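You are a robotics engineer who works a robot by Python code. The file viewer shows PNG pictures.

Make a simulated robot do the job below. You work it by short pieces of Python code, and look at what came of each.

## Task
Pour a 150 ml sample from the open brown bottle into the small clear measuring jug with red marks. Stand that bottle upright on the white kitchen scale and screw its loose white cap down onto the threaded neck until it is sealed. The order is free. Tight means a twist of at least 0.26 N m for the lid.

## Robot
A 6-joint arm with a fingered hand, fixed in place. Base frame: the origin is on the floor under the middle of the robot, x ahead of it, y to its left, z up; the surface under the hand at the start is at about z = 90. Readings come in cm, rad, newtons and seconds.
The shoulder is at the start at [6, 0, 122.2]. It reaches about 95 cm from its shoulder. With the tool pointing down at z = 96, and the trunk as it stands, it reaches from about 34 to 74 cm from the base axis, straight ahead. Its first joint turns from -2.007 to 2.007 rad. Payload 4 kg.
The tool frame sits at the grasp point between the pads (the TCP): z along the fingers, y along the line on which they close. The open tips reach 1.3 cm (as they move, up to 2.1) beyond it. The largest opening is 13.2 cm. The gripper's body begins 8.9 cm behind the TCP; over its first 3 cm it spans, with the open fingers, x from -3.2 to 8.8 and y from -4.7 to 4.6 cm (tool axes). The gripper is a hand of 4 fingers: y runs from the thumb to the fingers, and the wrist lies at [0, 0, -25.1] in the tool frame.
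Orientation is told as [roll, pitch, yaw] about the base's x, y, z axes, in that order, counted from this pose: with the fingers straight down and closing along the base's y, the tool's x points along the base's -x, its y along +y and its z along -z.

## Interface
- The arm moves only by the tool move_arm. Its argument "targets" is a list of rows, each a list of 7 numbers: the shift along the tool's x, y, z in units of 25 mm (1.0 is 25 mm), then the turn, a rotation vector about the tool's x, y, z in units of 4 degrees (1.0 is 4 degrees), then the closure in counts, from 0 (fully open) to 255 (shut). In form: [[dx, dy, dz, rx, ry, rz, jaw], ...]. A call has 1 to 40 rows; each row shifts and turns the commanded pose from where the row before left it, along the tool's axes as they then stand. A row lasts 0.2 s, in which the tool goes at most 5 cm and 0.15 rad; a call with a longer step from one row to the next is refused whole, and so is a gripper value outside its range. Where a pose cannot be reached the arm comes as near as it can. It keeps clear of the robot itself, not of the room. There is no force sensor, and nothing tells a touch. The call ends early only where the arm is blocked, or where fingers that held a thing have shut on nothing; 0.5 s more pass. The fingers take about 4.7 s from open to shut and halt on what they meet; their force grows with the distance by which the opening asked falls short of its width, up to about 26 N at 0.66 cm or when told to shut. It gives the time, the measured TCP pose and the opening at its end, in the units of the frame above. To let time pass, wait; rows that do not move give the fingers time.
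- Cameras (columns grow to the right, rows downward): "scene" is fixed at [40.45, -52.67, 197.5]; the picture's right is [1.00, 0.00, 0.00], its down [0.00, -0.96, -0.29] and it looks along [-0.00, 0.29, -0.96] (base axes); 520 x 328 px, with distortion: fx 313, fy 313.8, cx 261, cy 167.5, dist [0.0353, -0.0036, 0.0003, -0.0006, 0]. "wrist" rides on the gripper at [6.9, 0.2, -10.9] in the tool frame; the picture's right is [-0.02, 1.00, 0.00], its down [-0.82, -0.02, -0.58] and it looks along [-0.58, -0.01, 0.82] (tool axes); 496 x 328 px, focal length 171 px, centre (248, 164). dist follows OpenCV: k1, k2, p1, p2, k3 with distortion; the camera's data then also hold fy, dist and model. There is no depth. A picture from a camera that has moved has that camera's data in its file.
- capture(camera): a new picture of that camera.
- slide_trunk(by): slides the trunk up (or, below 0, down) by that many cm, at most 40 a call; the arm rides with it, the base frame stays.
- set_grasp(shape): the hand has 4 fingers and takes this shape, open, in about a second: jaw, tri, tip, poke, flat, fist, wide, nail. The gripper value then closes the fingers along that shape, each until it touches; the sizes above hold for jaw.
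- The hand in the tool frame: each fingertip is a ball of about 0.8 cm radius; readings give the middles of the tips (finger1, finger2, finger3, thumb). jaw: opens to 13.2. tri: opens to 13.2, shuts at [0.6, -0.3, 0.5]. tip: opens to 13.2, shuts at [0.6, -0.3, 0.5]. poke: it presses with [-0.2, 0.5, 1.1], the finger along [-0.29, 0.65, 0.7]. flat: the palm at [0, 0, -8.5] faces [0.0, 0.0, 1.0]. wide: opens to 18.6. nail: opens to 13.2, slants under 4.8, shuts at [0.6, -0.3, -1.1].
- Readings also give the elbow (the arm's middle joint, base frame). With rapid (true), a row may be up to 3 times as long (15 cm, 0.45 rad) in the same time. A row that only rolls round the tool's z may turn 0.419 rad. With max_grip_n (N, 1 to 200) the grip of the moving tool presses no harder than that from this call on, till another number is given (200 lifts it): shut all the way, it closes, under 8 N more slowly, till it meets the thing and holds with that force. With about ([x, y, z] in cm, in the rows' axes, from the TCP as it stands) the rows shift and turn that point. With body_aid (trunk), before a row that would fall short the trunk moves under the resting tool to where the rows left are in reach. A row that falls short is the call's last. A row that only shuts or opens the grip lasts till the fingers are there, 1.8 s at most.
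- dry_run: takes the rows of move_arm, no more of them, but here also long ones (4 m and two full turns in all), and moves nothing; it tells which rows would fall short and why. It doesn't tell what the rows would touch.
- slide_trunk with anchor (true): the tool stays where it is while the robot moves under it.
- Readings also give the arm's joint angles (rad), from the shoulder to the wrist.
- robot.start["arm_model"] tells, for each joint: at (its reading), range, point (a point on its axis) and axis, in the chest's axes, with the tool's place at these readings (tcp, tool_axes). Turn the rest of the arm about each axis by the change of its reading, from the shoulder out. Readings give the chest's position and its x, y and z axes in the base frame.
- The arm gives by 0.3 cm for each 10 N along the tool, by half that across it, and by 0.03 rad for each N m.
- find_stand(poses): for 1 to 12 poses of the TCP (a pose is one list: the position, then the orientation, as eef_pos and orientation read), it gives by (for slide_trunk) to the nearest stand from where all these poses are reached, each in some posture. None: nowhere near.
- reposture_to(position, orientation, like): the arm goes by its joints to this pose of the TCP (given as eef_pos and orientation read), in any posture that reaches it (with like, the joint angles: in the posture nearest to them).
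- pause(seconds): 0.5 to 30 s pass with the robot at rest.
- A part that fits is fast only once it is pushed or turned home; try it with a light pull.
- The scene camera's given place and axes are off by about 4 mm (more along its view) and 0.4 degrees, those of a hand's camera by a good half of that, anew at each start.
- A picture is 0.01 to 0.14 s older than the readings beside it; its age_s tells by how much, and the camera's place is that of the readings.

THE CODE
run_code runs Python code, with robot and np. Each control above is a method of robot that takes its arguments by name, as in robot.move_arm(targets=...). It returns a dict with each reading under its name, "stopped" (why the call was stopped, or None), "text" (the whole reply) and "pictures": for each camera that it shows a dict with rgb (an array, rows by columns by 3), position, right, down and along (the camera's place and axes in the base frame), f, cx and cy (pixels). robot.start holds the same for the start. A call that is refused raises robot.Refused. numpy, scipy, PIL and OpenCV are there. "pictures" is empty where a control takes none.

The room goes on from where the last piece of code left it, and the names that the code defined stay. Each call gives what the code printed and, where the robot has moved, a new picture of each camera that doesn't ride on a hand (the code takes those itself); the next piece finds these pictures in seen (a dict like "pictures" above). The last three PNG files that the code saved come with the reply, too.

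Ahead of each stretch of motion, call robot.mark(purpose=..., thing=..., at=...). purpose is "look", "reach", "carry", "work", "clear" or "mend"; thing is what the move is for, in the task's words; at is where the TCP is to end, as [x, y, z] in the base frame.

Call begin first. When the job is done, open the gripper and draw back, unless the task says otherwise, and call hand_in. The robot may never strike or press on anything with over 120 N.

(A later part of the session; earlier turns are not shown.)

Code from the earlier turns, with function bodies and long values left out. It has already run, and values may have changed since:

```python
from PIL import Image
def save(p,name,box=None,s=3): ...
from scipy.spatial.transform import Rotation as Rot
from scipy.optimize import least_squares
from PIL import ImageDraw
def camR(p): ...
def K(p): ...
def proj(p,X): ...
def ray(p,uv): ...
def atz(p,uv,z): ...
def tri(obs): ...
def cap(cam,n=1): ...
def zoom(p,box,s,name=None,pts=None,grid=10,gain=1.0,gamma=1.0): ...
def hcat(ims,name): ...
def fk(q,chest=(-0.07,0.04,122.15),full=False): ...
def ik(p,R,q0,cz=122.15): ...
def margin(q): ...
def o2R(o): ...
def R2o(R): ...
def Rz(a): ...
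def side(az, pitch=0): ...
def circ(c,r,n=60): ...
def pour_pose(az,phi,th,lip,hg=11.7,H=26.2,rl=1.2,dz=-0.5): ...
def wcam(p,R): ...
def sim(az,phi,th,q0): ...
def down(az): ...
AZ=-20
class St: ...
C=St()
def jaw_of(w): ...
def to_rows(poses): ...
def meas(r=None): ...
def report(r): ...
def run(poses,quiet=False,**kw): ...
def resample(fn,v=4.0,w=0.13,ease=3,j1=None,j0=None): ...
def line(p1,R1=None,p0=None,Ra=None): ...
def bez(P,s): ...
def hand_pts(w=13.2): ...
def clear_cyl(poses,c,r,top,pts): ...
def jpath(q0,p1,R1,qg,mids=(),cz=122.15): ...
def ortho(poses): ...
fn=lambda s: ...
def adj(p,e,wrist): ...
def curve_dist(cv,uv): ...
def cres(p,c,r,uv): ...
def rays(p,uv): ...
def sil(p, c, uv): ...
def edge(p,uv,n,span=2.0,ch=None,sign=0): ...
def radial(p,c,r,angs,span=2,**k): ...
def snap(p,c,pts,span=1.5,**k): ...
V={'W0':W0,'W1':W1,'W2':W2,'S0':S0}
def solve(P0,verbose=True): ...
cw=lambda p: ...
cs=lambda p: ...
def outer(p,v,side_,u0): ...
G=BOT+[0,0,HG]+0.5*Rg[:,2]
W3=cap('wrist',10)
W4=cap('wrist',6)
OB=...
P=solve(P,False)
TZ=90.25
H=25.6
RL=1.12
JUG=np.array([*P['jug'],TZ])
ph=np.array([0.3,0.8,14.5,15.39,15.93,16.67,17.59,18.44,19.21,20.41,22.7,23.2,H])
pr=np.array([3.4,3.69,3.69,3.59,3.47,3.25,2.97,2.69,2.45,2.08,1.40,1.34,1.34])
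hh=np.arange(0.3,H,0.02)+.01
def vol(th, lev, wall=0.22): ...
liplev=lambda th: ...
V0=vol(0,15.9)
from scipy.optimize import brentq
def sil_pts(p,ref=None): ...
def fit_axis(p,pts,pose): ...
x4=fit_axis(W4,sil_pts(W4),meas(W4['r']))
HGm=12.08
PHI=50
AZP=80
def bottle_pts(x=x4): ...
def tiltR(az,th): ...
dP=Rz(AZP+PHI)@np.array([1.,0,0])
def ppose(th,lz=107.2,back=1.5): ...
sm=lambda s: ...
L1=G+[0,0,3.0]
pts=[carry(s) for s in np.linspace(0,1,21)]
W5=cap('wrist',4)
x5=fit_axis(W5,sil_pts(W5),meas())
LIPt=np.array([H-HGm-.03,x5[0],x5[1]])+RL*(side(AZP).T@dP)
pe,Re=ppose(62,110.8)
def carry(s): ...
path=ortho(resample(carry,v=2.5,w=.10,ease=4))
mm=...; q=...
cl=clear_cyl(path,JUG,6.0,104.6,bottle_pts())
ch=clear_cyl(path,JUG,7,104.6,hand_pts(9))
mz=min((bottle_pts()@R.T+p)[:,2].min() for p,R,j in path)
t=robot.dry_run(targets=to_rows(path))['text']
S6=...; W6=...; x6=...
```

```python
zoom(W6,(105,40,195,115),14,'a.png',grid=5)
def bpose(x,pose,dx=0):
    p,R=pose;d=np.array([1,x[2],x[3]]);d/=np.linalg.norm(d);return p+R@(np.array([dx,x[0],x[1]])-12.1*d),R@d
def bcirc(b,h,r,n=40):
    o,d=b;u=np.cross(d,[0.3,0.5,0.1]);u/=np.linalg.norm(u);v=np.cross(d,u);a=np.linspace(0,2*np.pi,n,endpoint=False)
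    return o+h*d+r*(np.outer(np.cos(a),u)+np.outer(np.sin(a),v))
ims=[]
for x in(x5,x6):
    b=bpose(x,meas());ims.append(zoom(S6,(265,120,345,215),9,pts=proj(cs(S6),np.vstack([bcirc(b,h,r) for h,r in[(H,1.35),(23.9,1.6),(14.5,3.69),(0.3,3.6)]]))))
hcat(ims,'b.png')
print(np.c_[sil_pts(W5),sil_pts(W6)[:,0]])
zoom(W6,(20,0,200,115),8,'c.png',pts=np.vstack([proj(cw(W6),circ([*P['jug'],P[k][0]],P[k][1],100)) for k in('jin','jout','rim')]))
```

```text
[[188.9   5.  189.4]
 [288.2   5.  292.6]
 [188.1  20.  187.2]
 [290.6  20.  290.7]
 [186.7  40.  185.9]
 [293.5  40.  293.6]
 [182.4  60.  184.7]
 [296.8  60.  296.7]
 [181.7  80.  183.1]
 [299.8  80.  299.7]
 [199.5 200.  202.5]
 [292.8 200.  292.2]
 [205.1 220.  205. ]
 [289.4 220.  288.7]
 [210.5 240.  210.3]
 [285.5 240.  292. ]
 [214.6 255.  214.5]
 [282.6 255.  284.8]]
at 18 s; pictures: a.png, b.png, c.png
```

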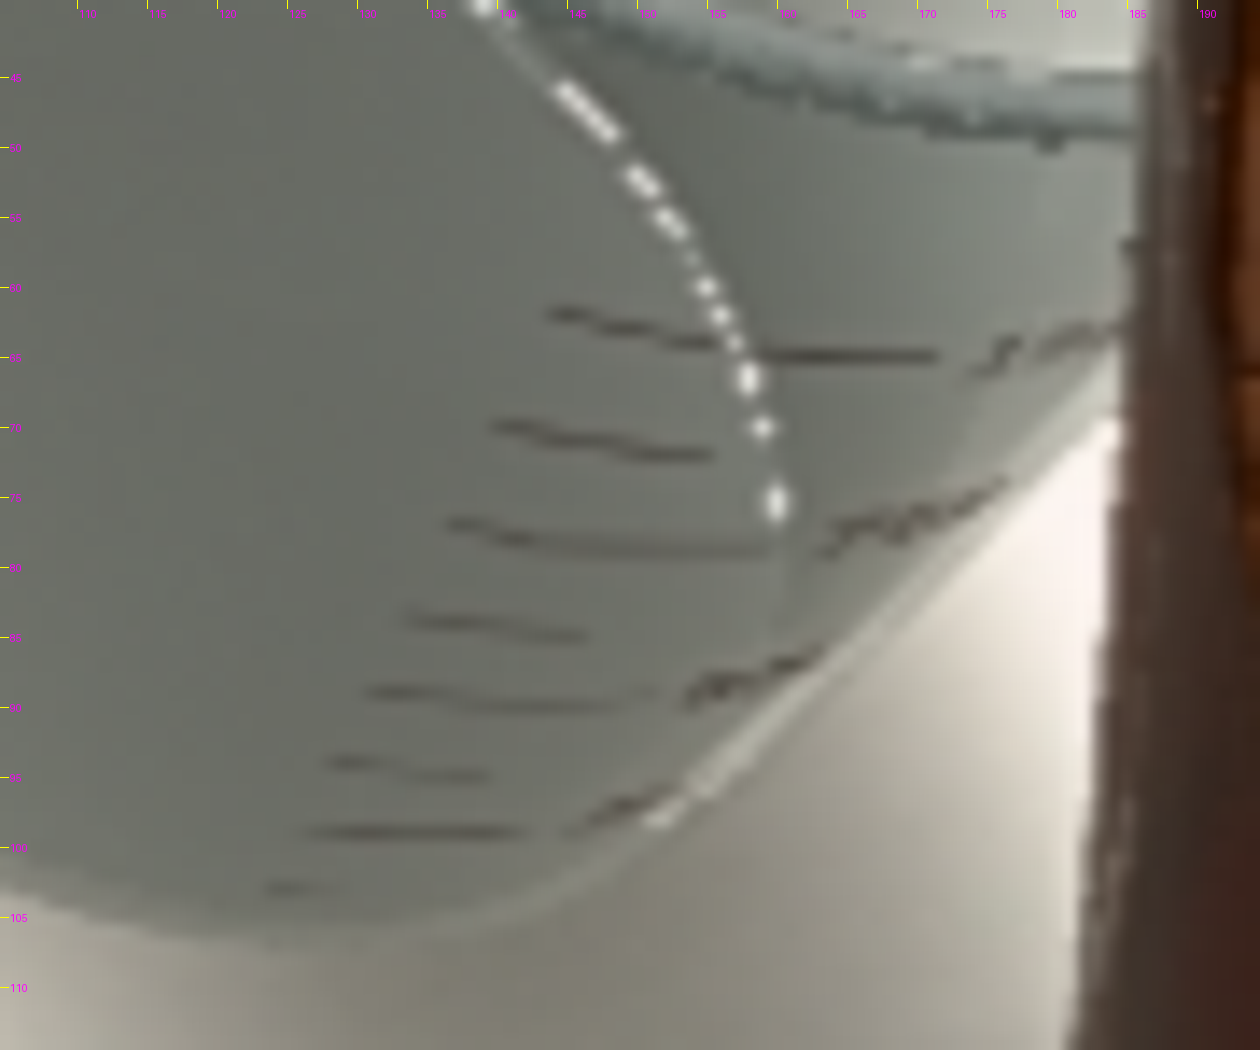

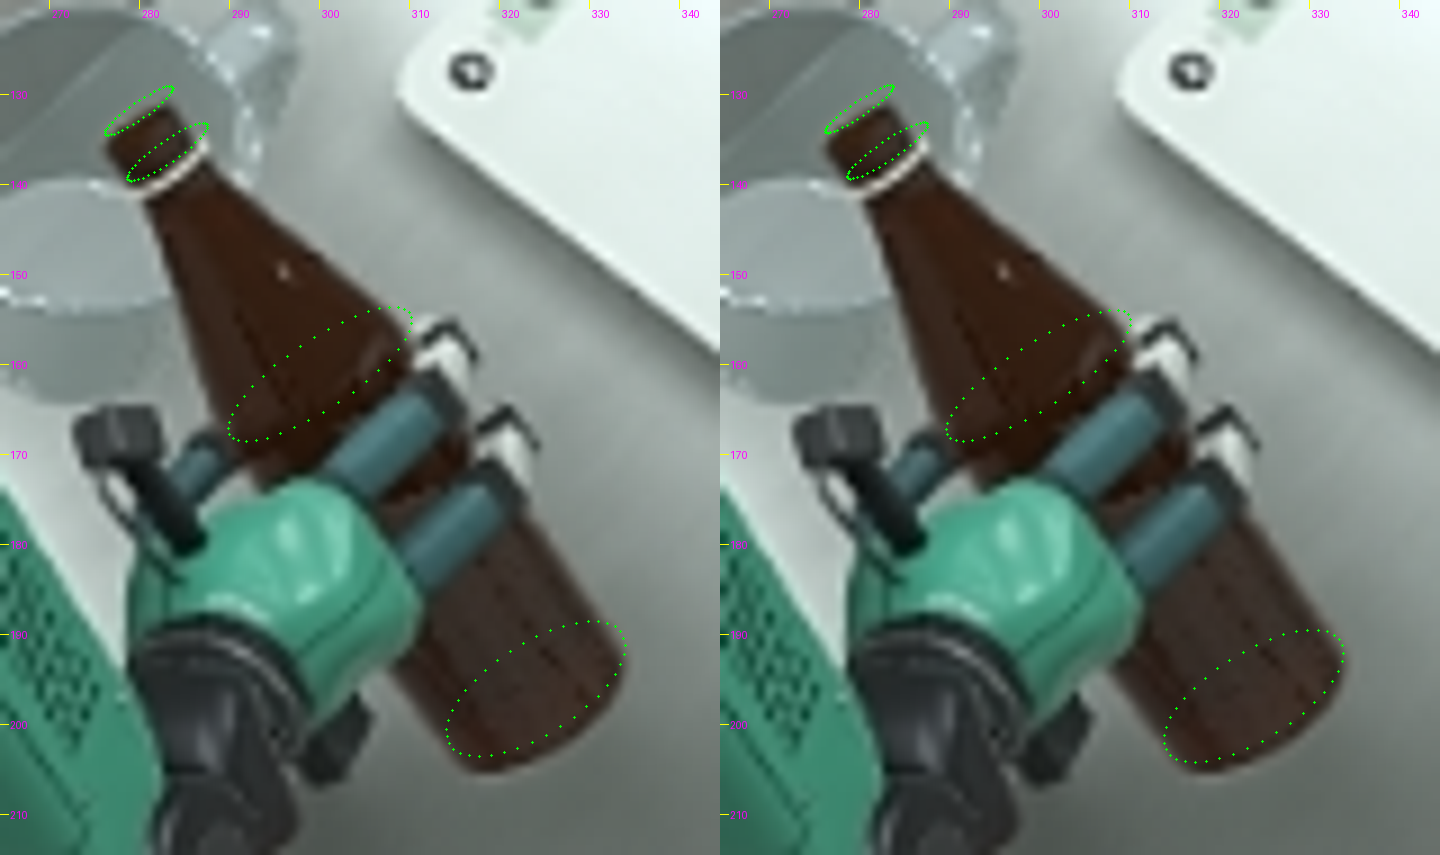

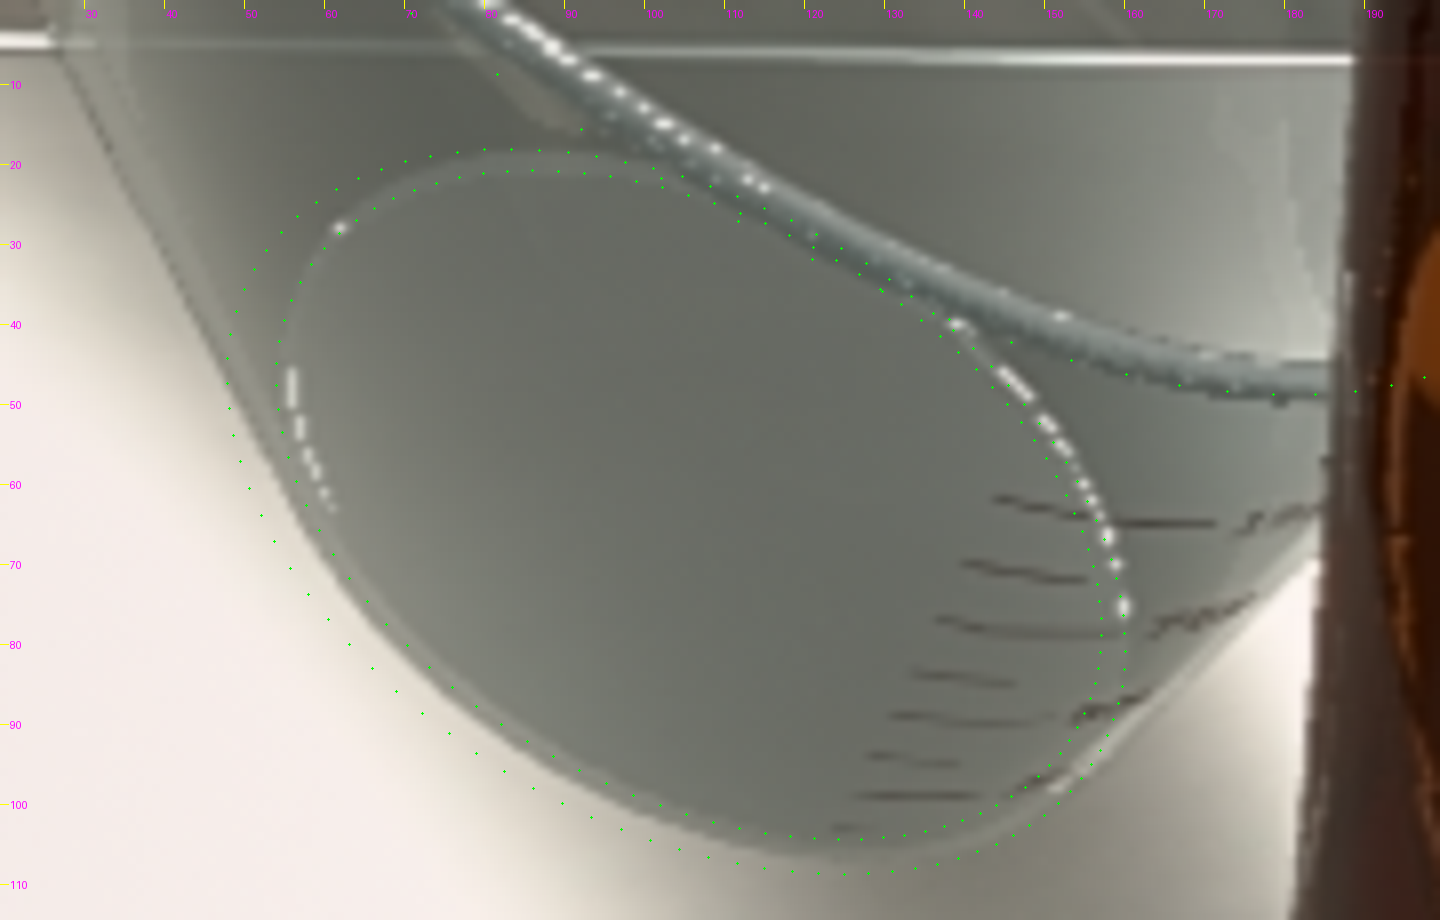

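```python
V['W6']=W6
jin6=[(62,28),(56,48),(57,53),(59,58.5),(61,63),(139,40),(146.5,47.5),(150,52.5),(155,60),(158,66.5),(160,75.3)]
jo6=snap(W6,np.array([108,63]),[(62,73.5),(70,83),(80,91.5),(90,97.7),(100,102.7),(110,105.8),(120,107.3),(130,107.2),(140,104.8)],sign=1,span=1.2)
OB+=[('jin','W6',jin6),('jout','W6',jo6),('rim','W6',[(90,8),(110,20.5),(130,32),(150,41),(170,45.7),(182,47)])]
P=solve(P,False)
c=cw(W6)
print(cres(c,[*P['jug'],P['jin'][0]],P['jin'][1],jin6),cres(c,[*P['jug'],P['jout'][0]],P['jout'][1],jo6))
r,z,t=sil(c,P['jug'],[(28,9),(40,33),(50,52.5),(57,66),(184,69),(175,78),(165,88),(156,97)]);print(r,z)
def on_cone(c,uv,r0,k,cen=None,z0=90.5):
    cen=P['jug'] if cen is None else cen;out=[]
    for v in rays(c,uv):
        f=lambda t:np.linalg.norm((c['position']+v*t)[:2]-cen)-(r0+k*((c['position']+v*t)[2]-z0))
        ts=np.arange(3,40,.05);fs=np.array([f(t) for t in ts]);i=np.argmax(fs<0)
        out.append(c['position']+v*brentq(f,ts[i-1],ts[i]) if i>0 else [np.nan]*3)
    return np.array(out)
mk=[(123.5,103),(126.3,99),(128,94),(130.7,89),(133.5,83.6),(136.3,77),(139.5,70),(143.5,61.8)]
X=on_cone(c,mk,4.85,.068);print(X,np.diff(X[:,2]),np.degrees(np.arctan2(*(X[:,:2]-P['jug']).T[::-1])))
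```

```text
ew [ 0.073 -0.064 -0.447  0.041 -0.015 -0.267] +- [0.051 0.082 0.285 0.063 0.048 0.067]
es [-0.382  0.038 -1.509  0.012  0.043 -0.178] +- [0.373 0.32  0.334 0.175 0.186 0.164]
jug [ 44.345 -14.389] +- [0.179 0.047]
bot [ 36.272 -53.124] +- [0.203 0.062]
capc [ 38.051 -28.359] +- [0.198 0.056]
jin [90.71   4.678] +- [0.207 0.022]
jout [90.401  4.967] +- [0.222 0.036]
rim [104.64    5.826] +- [0.206 0.029]
cap [91.92   1.703] +- [0.215 0.023]
capb [90.43] +- [0.223]
mouth [116.153   1.351] +- [0.223 0.044]
liq [106.344   3.276] +- [0.219 0.025]
base [90.764  3.612] +- [0.268 0.128]
ring [114.392   1.541] +- [0.21  0.025]
rb [3.713] +- [0.022]
btn [60.641 -5.646 92.086] +- [0.237 0.139 0.242]
logo [ 77.586 -13.023  92.123] +- [0.265 0.119 0.234]
[ 0.831  0.162 -0.061 -0.358 -0.355  0.134  0.155 -0.196  0.146  0.38   0.554] [ 0.078 -0.02  -0.03  -0.034  0.063 -0.043 -0.152  0.537 -1.51 ]
[5.455 5.309 5.131 4.964 5.584 5.451 5.27  5.066] [96.936 94.323 91.426 88.797 98.85  96.544 93.39  89.819]
[[ 46.006 -19.032  91.693]
 [ 46.108 -19.111  93.295]
 [ 46.086 -19.241  94.983]
 [ 46.137 -19.331  96.483]
 [ 46.176 -19.419  97.892]
 [ 46.181 -19.523  99.359]
 [ 46.198 -19.614 100.699]
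 [ 46.228 -19.7   102.046]] [1.602 1.688 1.499 1.41  1.467 1.34  1.346] [-70.313 -69.525 -70.257 -70.075 -69.994 -70.32  -70.468 -70.476]
at 18 s; pictures: none, as the robot has not moved
```

```python
JUG=np.array([44.4,-14.5,TZ])
lzf=lambda th:np.interp(th,[62,69,76,80,84],[110.8,109.2,108.0,107.5,107.2])
TH=62.
def tilt_to(th,n,quiet=False):
    global TH
    ths=TH+(th-TH)*sm(np.arange(1,n+1)/n);TH=th
    return run([(*ppose(t,lzf(t)),255) for t in ths],quiet=quiet)
def theta(r=None): return np.degrees(np.arccos(meas(r)[1][2,0]))
print(clear_cyl([ppose(t,lzf(t)) for t in range(62,87)],JUG,6.0,104.7,bottle_pts()))
robot.mark(purpose='work',thing='pour 150 ml from the brown bottle into the measuring jug',at=[float(v) for v in ppose(83.5,107.2)[0]])
tilt_to(76,9)
W7=cap('wrist',6);W7['r']=C.r;S7=cap('scene',6);S7['r']=C.r;print(theta());x7=fit_axis(W7,sil_pts(W7),meas());save(W7,'a.png');zoom(S7,(235,100,335,200),9,'b.png')
print(np.c_[sil_pts(W5),sil_pts(W7)[:,0]])
```

```text
1.08
t 19.9 stop None p [ 54.43 -25.44 105.37] err [ 0.113 -0.006 -0.012] rot err(deg,base) [-0.003 -0.027  0.148] w 6.27 
 q [0.846, 0.925, 0.0, 1.567, 1.009, 1.145, -2.114] chest [0.07, -0.0, 122.25] tips [[1.8, 3.75, 0.42], [-1.88, 3.66, 0.54], [-1.79, -4.11, 0.49], [1.9, -4.06, 0.56]]
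76.01982979880792
y,z [-0.17  -1.041] lean deg [-0.098 -3.116] res 0.024
[[188.9   5.  188.2]
 [288.2   5.  288.6]
 [188.1  20.  187.3]
 [290.6  20.  290.7]
 [186.7  40.  185.9]
 [293.5  40.  293.7]
 [182.4  60.  184.1]
 [296.8  60.  296.5]
 [181.7  80.  182.7]
 [299.8  80.  299.4]
 [199.5 200.  198.8]
 [292.8 200.  291.6]
 [205.1 220.  204.5]
 [289.4 220.  287.9]
 [210.5 240.  214.4]
 [285.5 240.  287.5]
 [214.6 255.  221. ]
 [282.6 255.  285.8]]
at 20 s; pictures: scene, a.png, b.png
```

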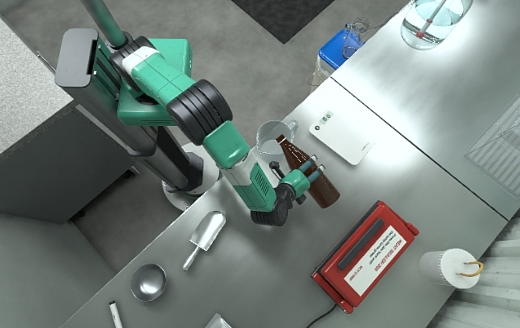

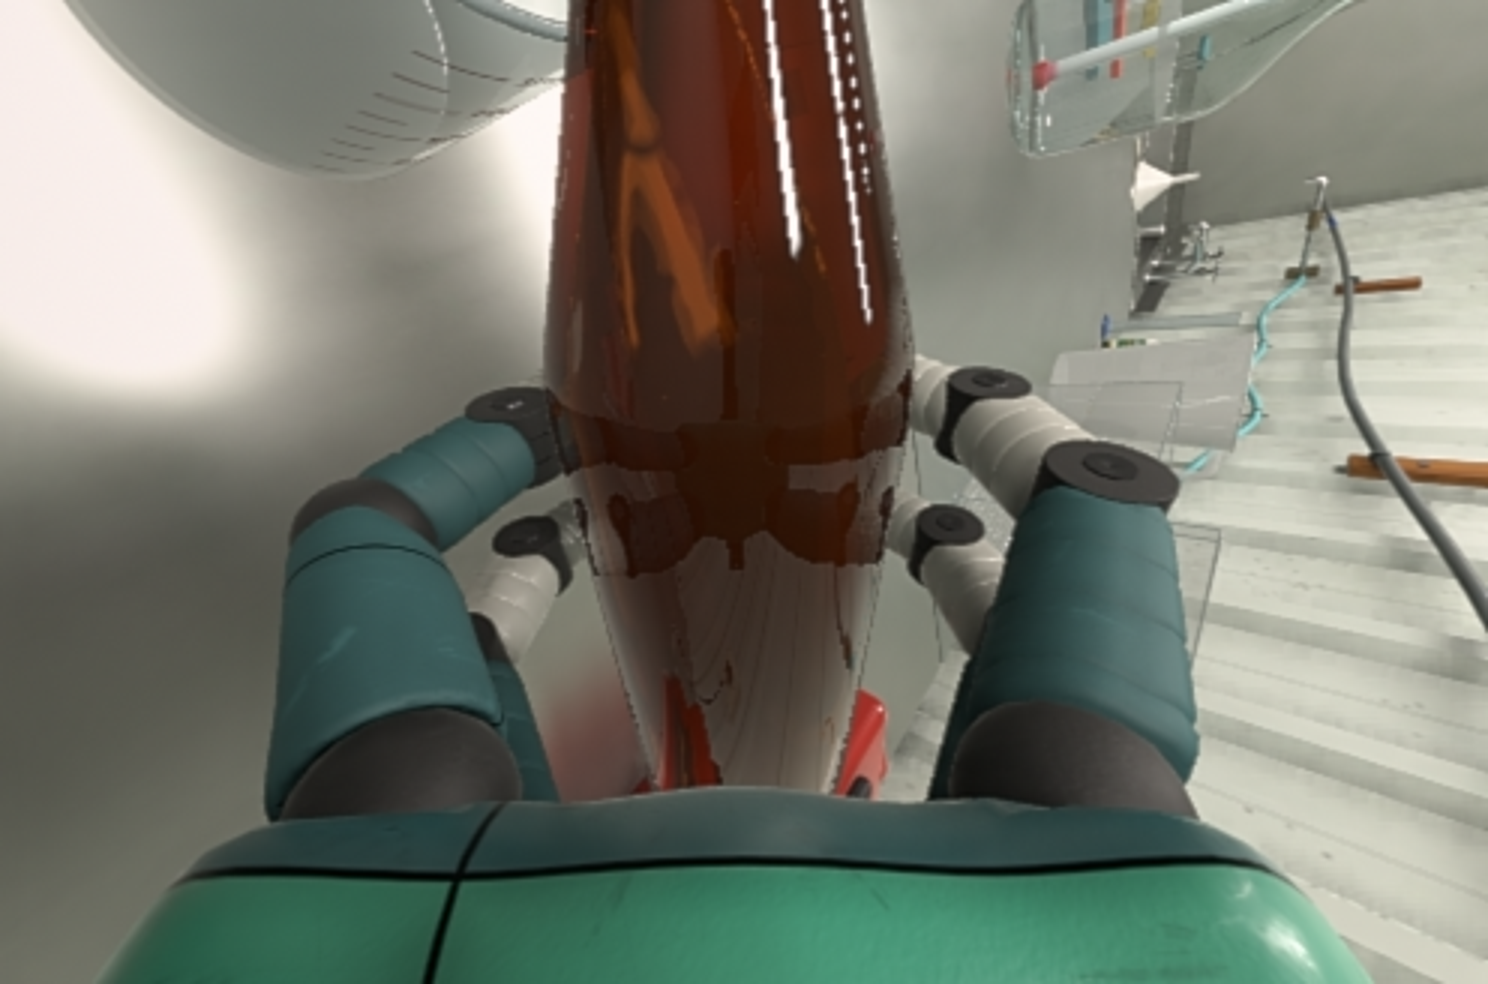

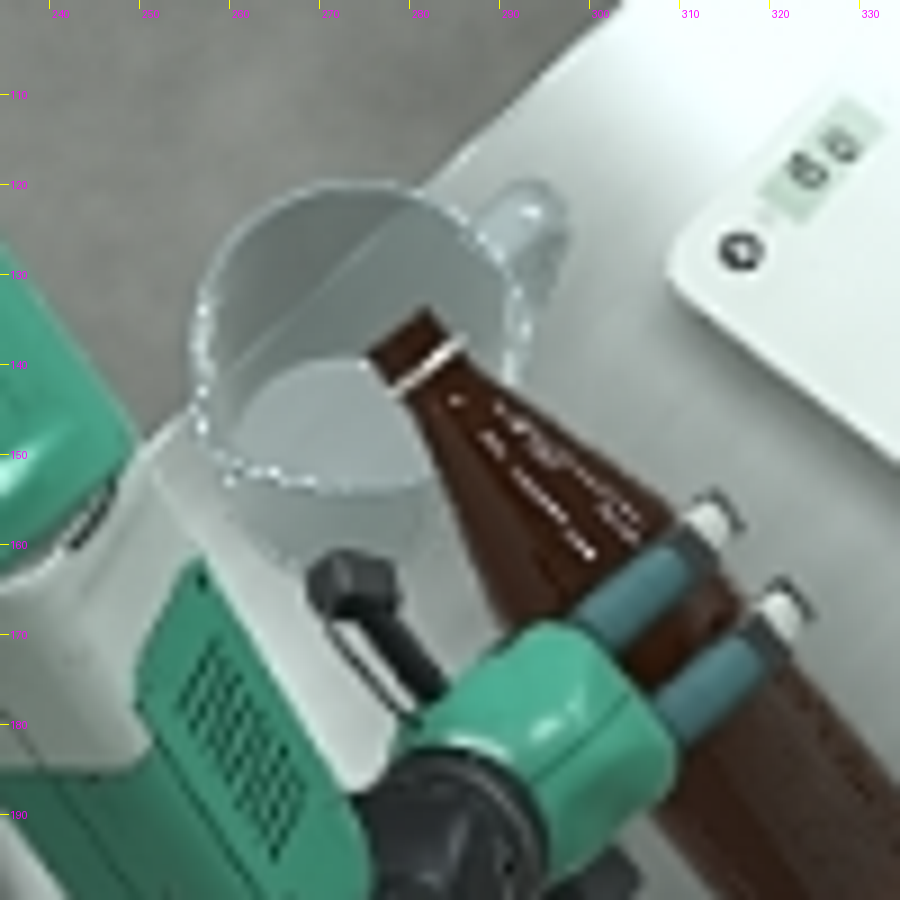

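```python
LOG=[]
def snapshot():
    w=cap('wrist');s=cap('scene');w['r']=s['r']=C.r;LOG.append((C.r['time'],theta(),w,s));return len(LOG)-1
def wait(t): C.r=robot.pause(seconds=t)
def show(ids,name='a.png'):
    rows=[]
    for i in ids:
        t,th,w,s=LOG[i];a=zoom(w,(10,0,190,60),6,grid=0);b=zoom(s,(250,122,310,167),8,grid=0);ImageDraw.Draw(a).text((5,340),f'{i} t={t} th={th:.2f}',fill=(255,0,0))
        rows.append(np.hstack([np.array(a),np.array(b)]))
    Image.fromarray(np.vstack(rows)).save(name)
tilt_to(79.5,6);a=[snapshot()];wait(1.0);a.append(snapshot());show(a)
```

```text
t 22.0 stop None p [ 54.56 -25.54 105.68] err [ 0.156 -0.003 -0.078] rot err(deg,base) [0.052 0.093 0.16 ] w 6.27 
 q [0.845, 0.897, 0.0, 1.607, 1.038, 1.105, -2.182] chest [0.07, -0.0, 122.25] tips [[1.8, 3.75, 0.42], [-1.88, 3.66, 0.54], [-1.79, -4.11, 0.49], [1.9, -4.06, 0.56]]
at 23 s; pictures: scene, a.png
```

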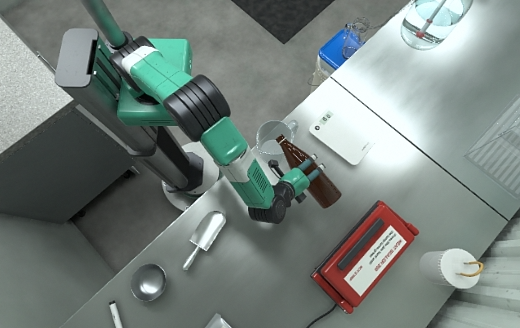

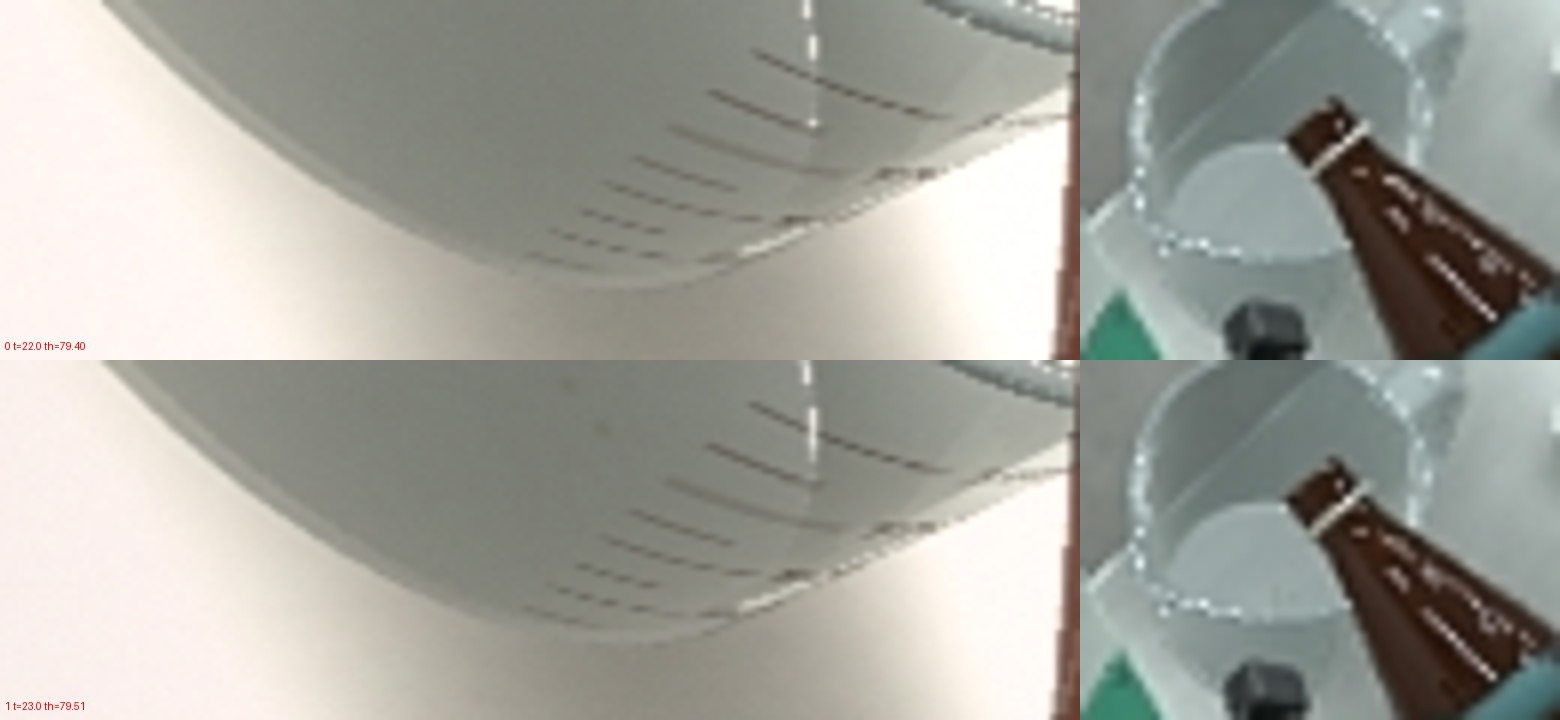

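```python
a=[snapshot()]
tilt_to(81.2,4);a.append(snapshot());wait(1.0);a.append(snapshot());show(a)
```

```text
t 24.2 stop None p [ 54.36 -25.58 106.05] err [-0.074 -0.006  0.047] rot err(deg,base) [ 0.111 -0.006 -0.031] w 6.27 
 q [0.846, 0.883, 0.0, 1.628, 1.054, 1.086, -2.218] chest [0.06, -0.0, 122.25] tips [[1.8, 3.75, 0.42], [-1.88, 3.66, 0.54], [-1.79, -4.11, 0.49], [1.9, -4.06, 0.56]]
at 25 s; pictures: scene, a.png
```

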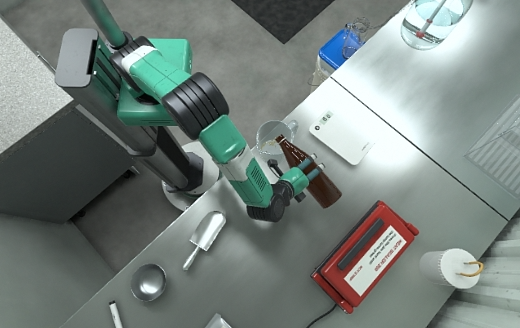

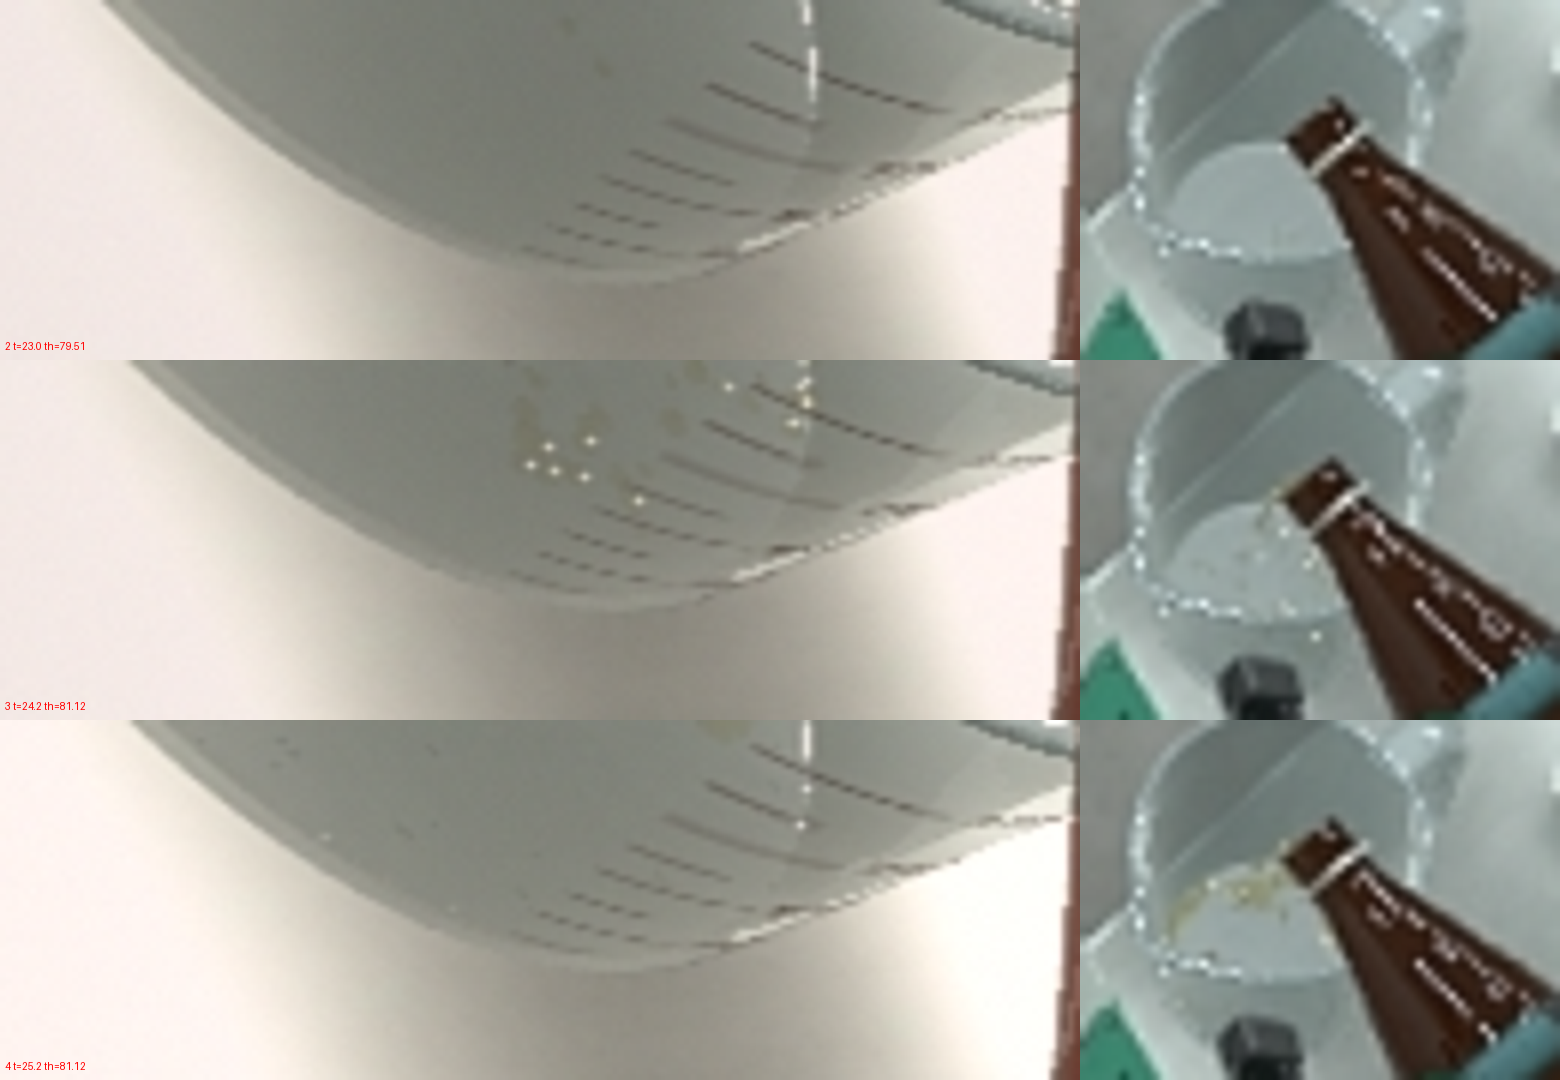

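```python
wait(1.5);a=[snapshot()];wait(1.5);a.append(snapshot());show(a);save(LOG[-1][2],'b.png')
```

```text
at 31 s; pictures: scene, a.png, b.png
```

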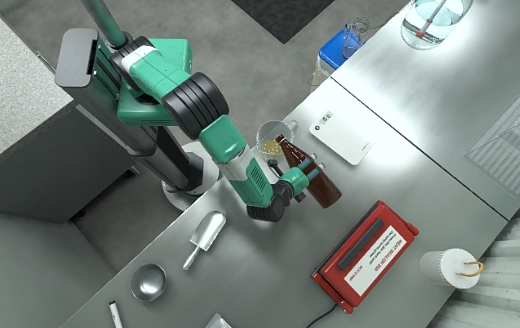

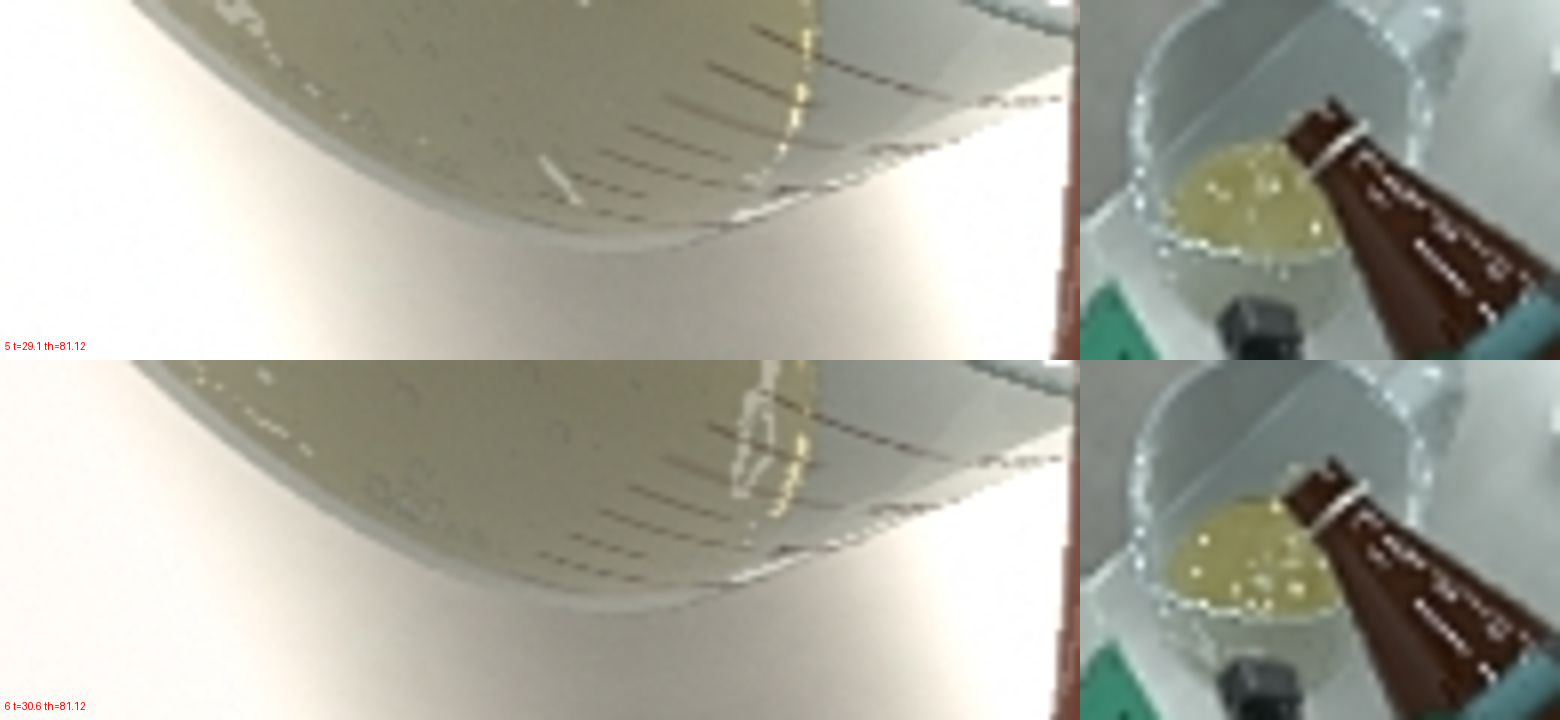

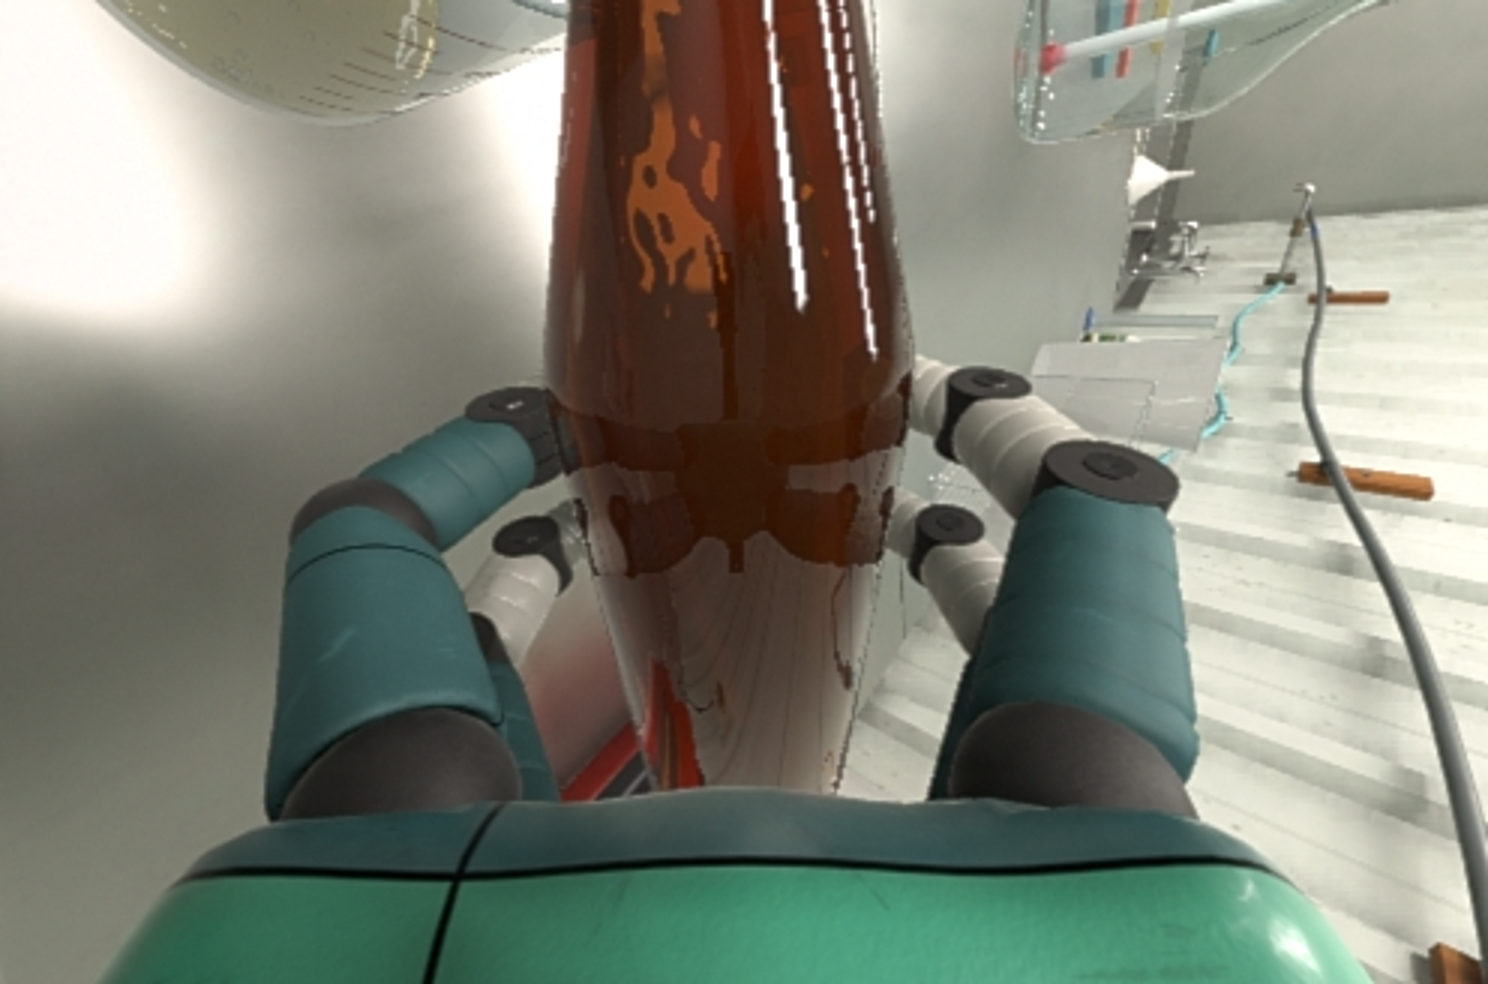

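```python
i=snapshot()
def yel(p):
    a=p['rgb'].astype(float);return 1-a[...,2]/np.maximum(1,(a[...,0]+a[...,1])/2)
def yimg(p,k=900): return np.dstack([np.clip(yel(p)*k+20,0,255).astype(np.uint8)]*3)
rows=[]
for j in(4,5,6,i):
    t,th,w,s=LOG[j];rows.append(np.hstack([np.array(zoom(yimg(w),(100,0,170,45),7)),np.array(zoom(w,(100,0,170,45),7)),np.array(zoom(yimg(s,600),(250,122,310,167),7))]))
Image.fromarray(np.vstack(rows)).save('a.png')
for j in(4,5,6,i):
    t,th,w,s=LOG[j];print(j,(yel(w)[2:9,138:156].mean(0)*100).round(),(yel(s)[134:144,269:274].mean(1)*100).round())
```

```text
4 [6. 6. 6. 6. 6. 6. 4. 6. 6. 6. 6. 6. 6. 6. 5. 5. 5. 5.] [-3. -3. -3. -2. -1.  1.  3.  7. 13. 14.]
5 [21. 22. 22. 23. 25. 26. 22. 22. 16.  9.  7.  6.  6.  6.  6.  6.  6.  5.] [-4. -3. -3. -2.  2. 11. 20. 28. 31. 33.]
6 [13. 18. 21. 22. 22. 22. 20. 17. 13.  8.  6.  6.  5.  6.  6.  6.  6.  6.] [-3. -4. -3.  0.  8. 25. 33. 38. 37. 35.]
7 [22. 23. 23. 23. 23. 24. 21. 19. 14.  9.  6.  6.  6.  5.  5.  6.  6.  6.] [-2. -3. -3. -1.  7. 23. 32. 38. 39. 37.]
at 33 s; pictures: a.png
```

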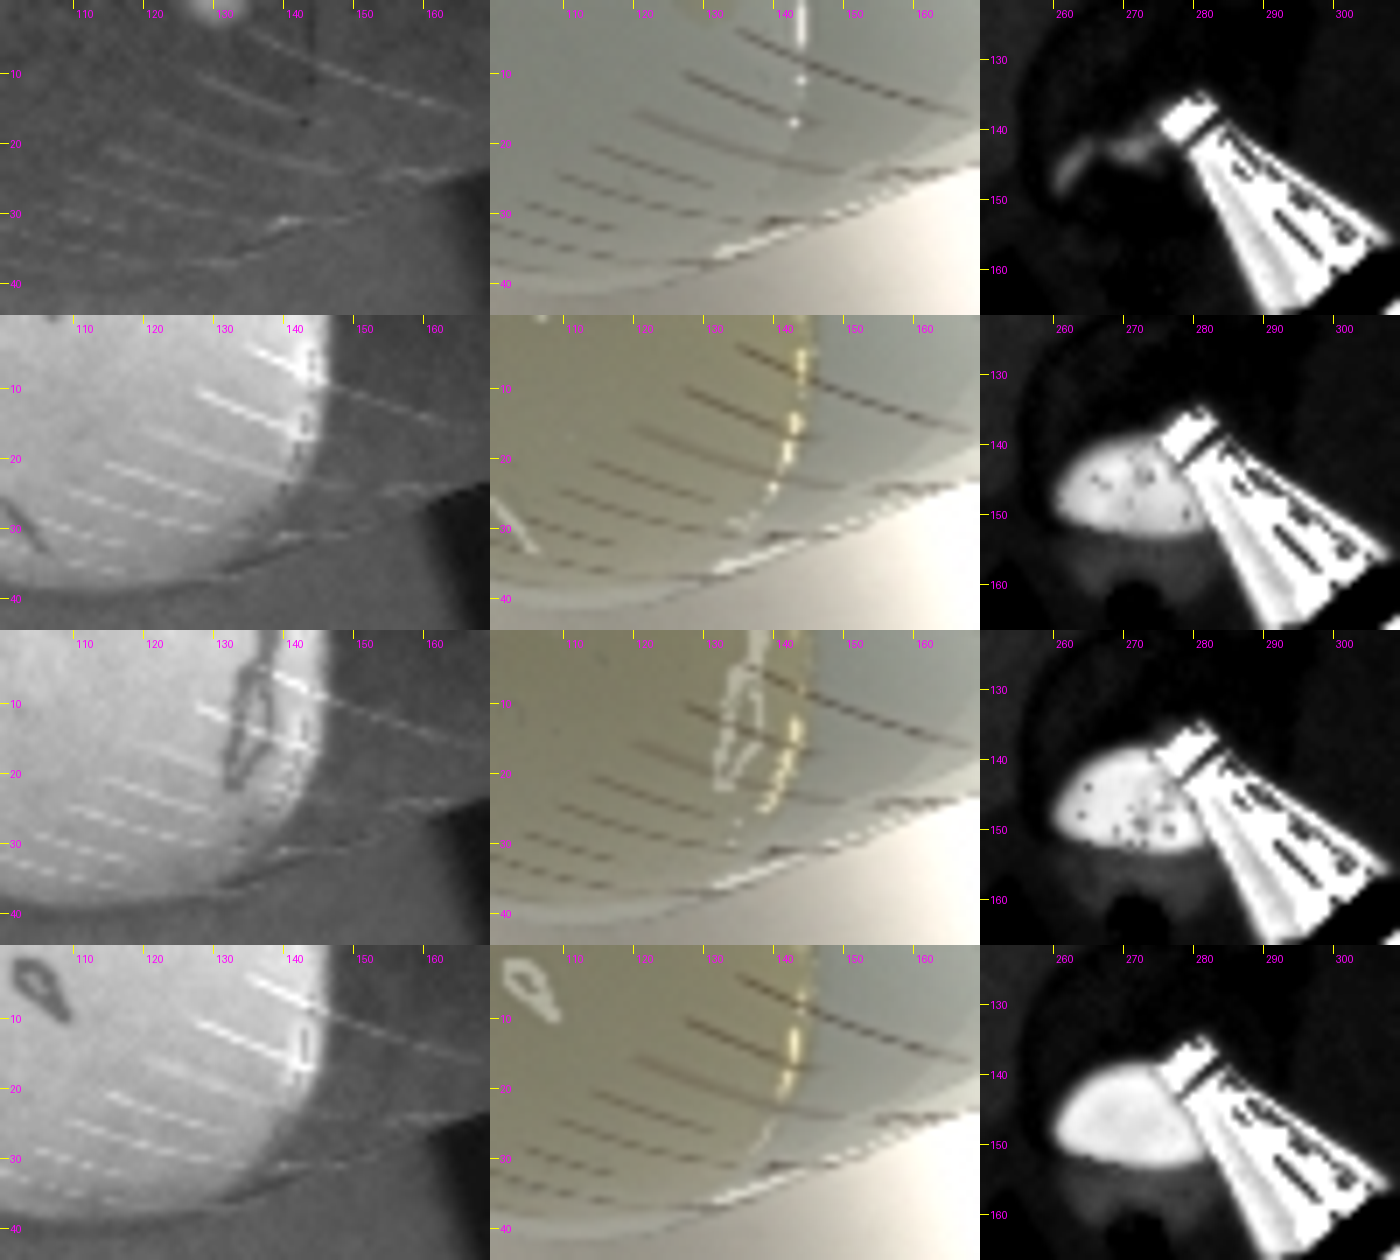

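```python
def snapshot(n=1):
    w=cap('wrist',n);s=cap('scene',n);w['r']=s['r']=C.r;LOG.append((C.r['time'],theta(),w,s));return len(LOG)-1
def show2(ids,name='a.png',box=(80,0,180,45)):
    rows=[]
    for j in ids:
        t,th,w,s=LOG[j];a=zoom(w,box,7);ImageDraw.Draw(a).text((5,300),f'{j} t={t} th={th:.2f}',fill=(255,0,0))
        rows.append(np.hstack([np.array(zoom(yimg(w),(box[0]+30,box[1],box[2]-10,box[3]),7)),np.array(a),np.array(zoom(s,(250,122,310,167),7))]))
        print(j,t,round(th,2),(yel(w)[1:5,138:158].mean(0)*100).round(),(yel(s)[133:143,268:273].mean(1)*100).round())
    Image.fromarray(np.vstack(rows)).save(name)
a=[snapshot(6)]
tilt_to(83.0,8);a.append(snapshot());wait(3);a.append(snapshot());wait(2);a.append(snapshot());show2(a)
```

```text
t 37.1 stop None p [ 54.52 -25.48 106.2 ] err [ 0.061  0.122 -0.091] rot err(deg,base) [ 0.195 -0.158  0.008] w 6.27 
 q [0.845, 0.871, 0.0, 1.648, 1.073, 1.068, -2.255] chest [0.07, 0.01, 122.25] tips [[1.8, 3.75, 0.42], [-1.88, 3.66, 0.54], [-1.79, -4.11, 0.49], [1.9, -4.06, 0.56]]
8 30.6 81.12 [22. 23. 23. 24. 25. 25. 22. 19. 16. 10.  7.  6.  5.  5.  5.  5.  5.  5.  5.  5.] [-3. -3. -3. -3. -1.  5. 16. 28. 35. 38.]
9 37.1 82.95 [23. 26. 26. 22. 25. 20. 14.  9.  7.  6.  6.  5.  6.  6.  6.  6.  6.  6.  6.  6.] [-3. -3. -3. -3. -1.  6. 21. 33. 39. 40.]
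10 40.1 83.01 [25. 28. 32. 27. 27. 20. 14. 12.  9.  7.  6.  6.  6.  6.  6.  6.  6.  6.  5.  6.] [-3. -3. -2. -2.  1.  9. 25. 36. 43. 44.]
11 42.1 83.01 [24. 27. 31. 25. 27. 21. 14. 12.  9.  7.  6.  6.  6.  6.  6.  6.  6.  6.  6.  6.] [-3. -3. -3. -2.  1. 10. 29. 40. 46. 50.]
at 42 s; pictures: scene, a.png
```

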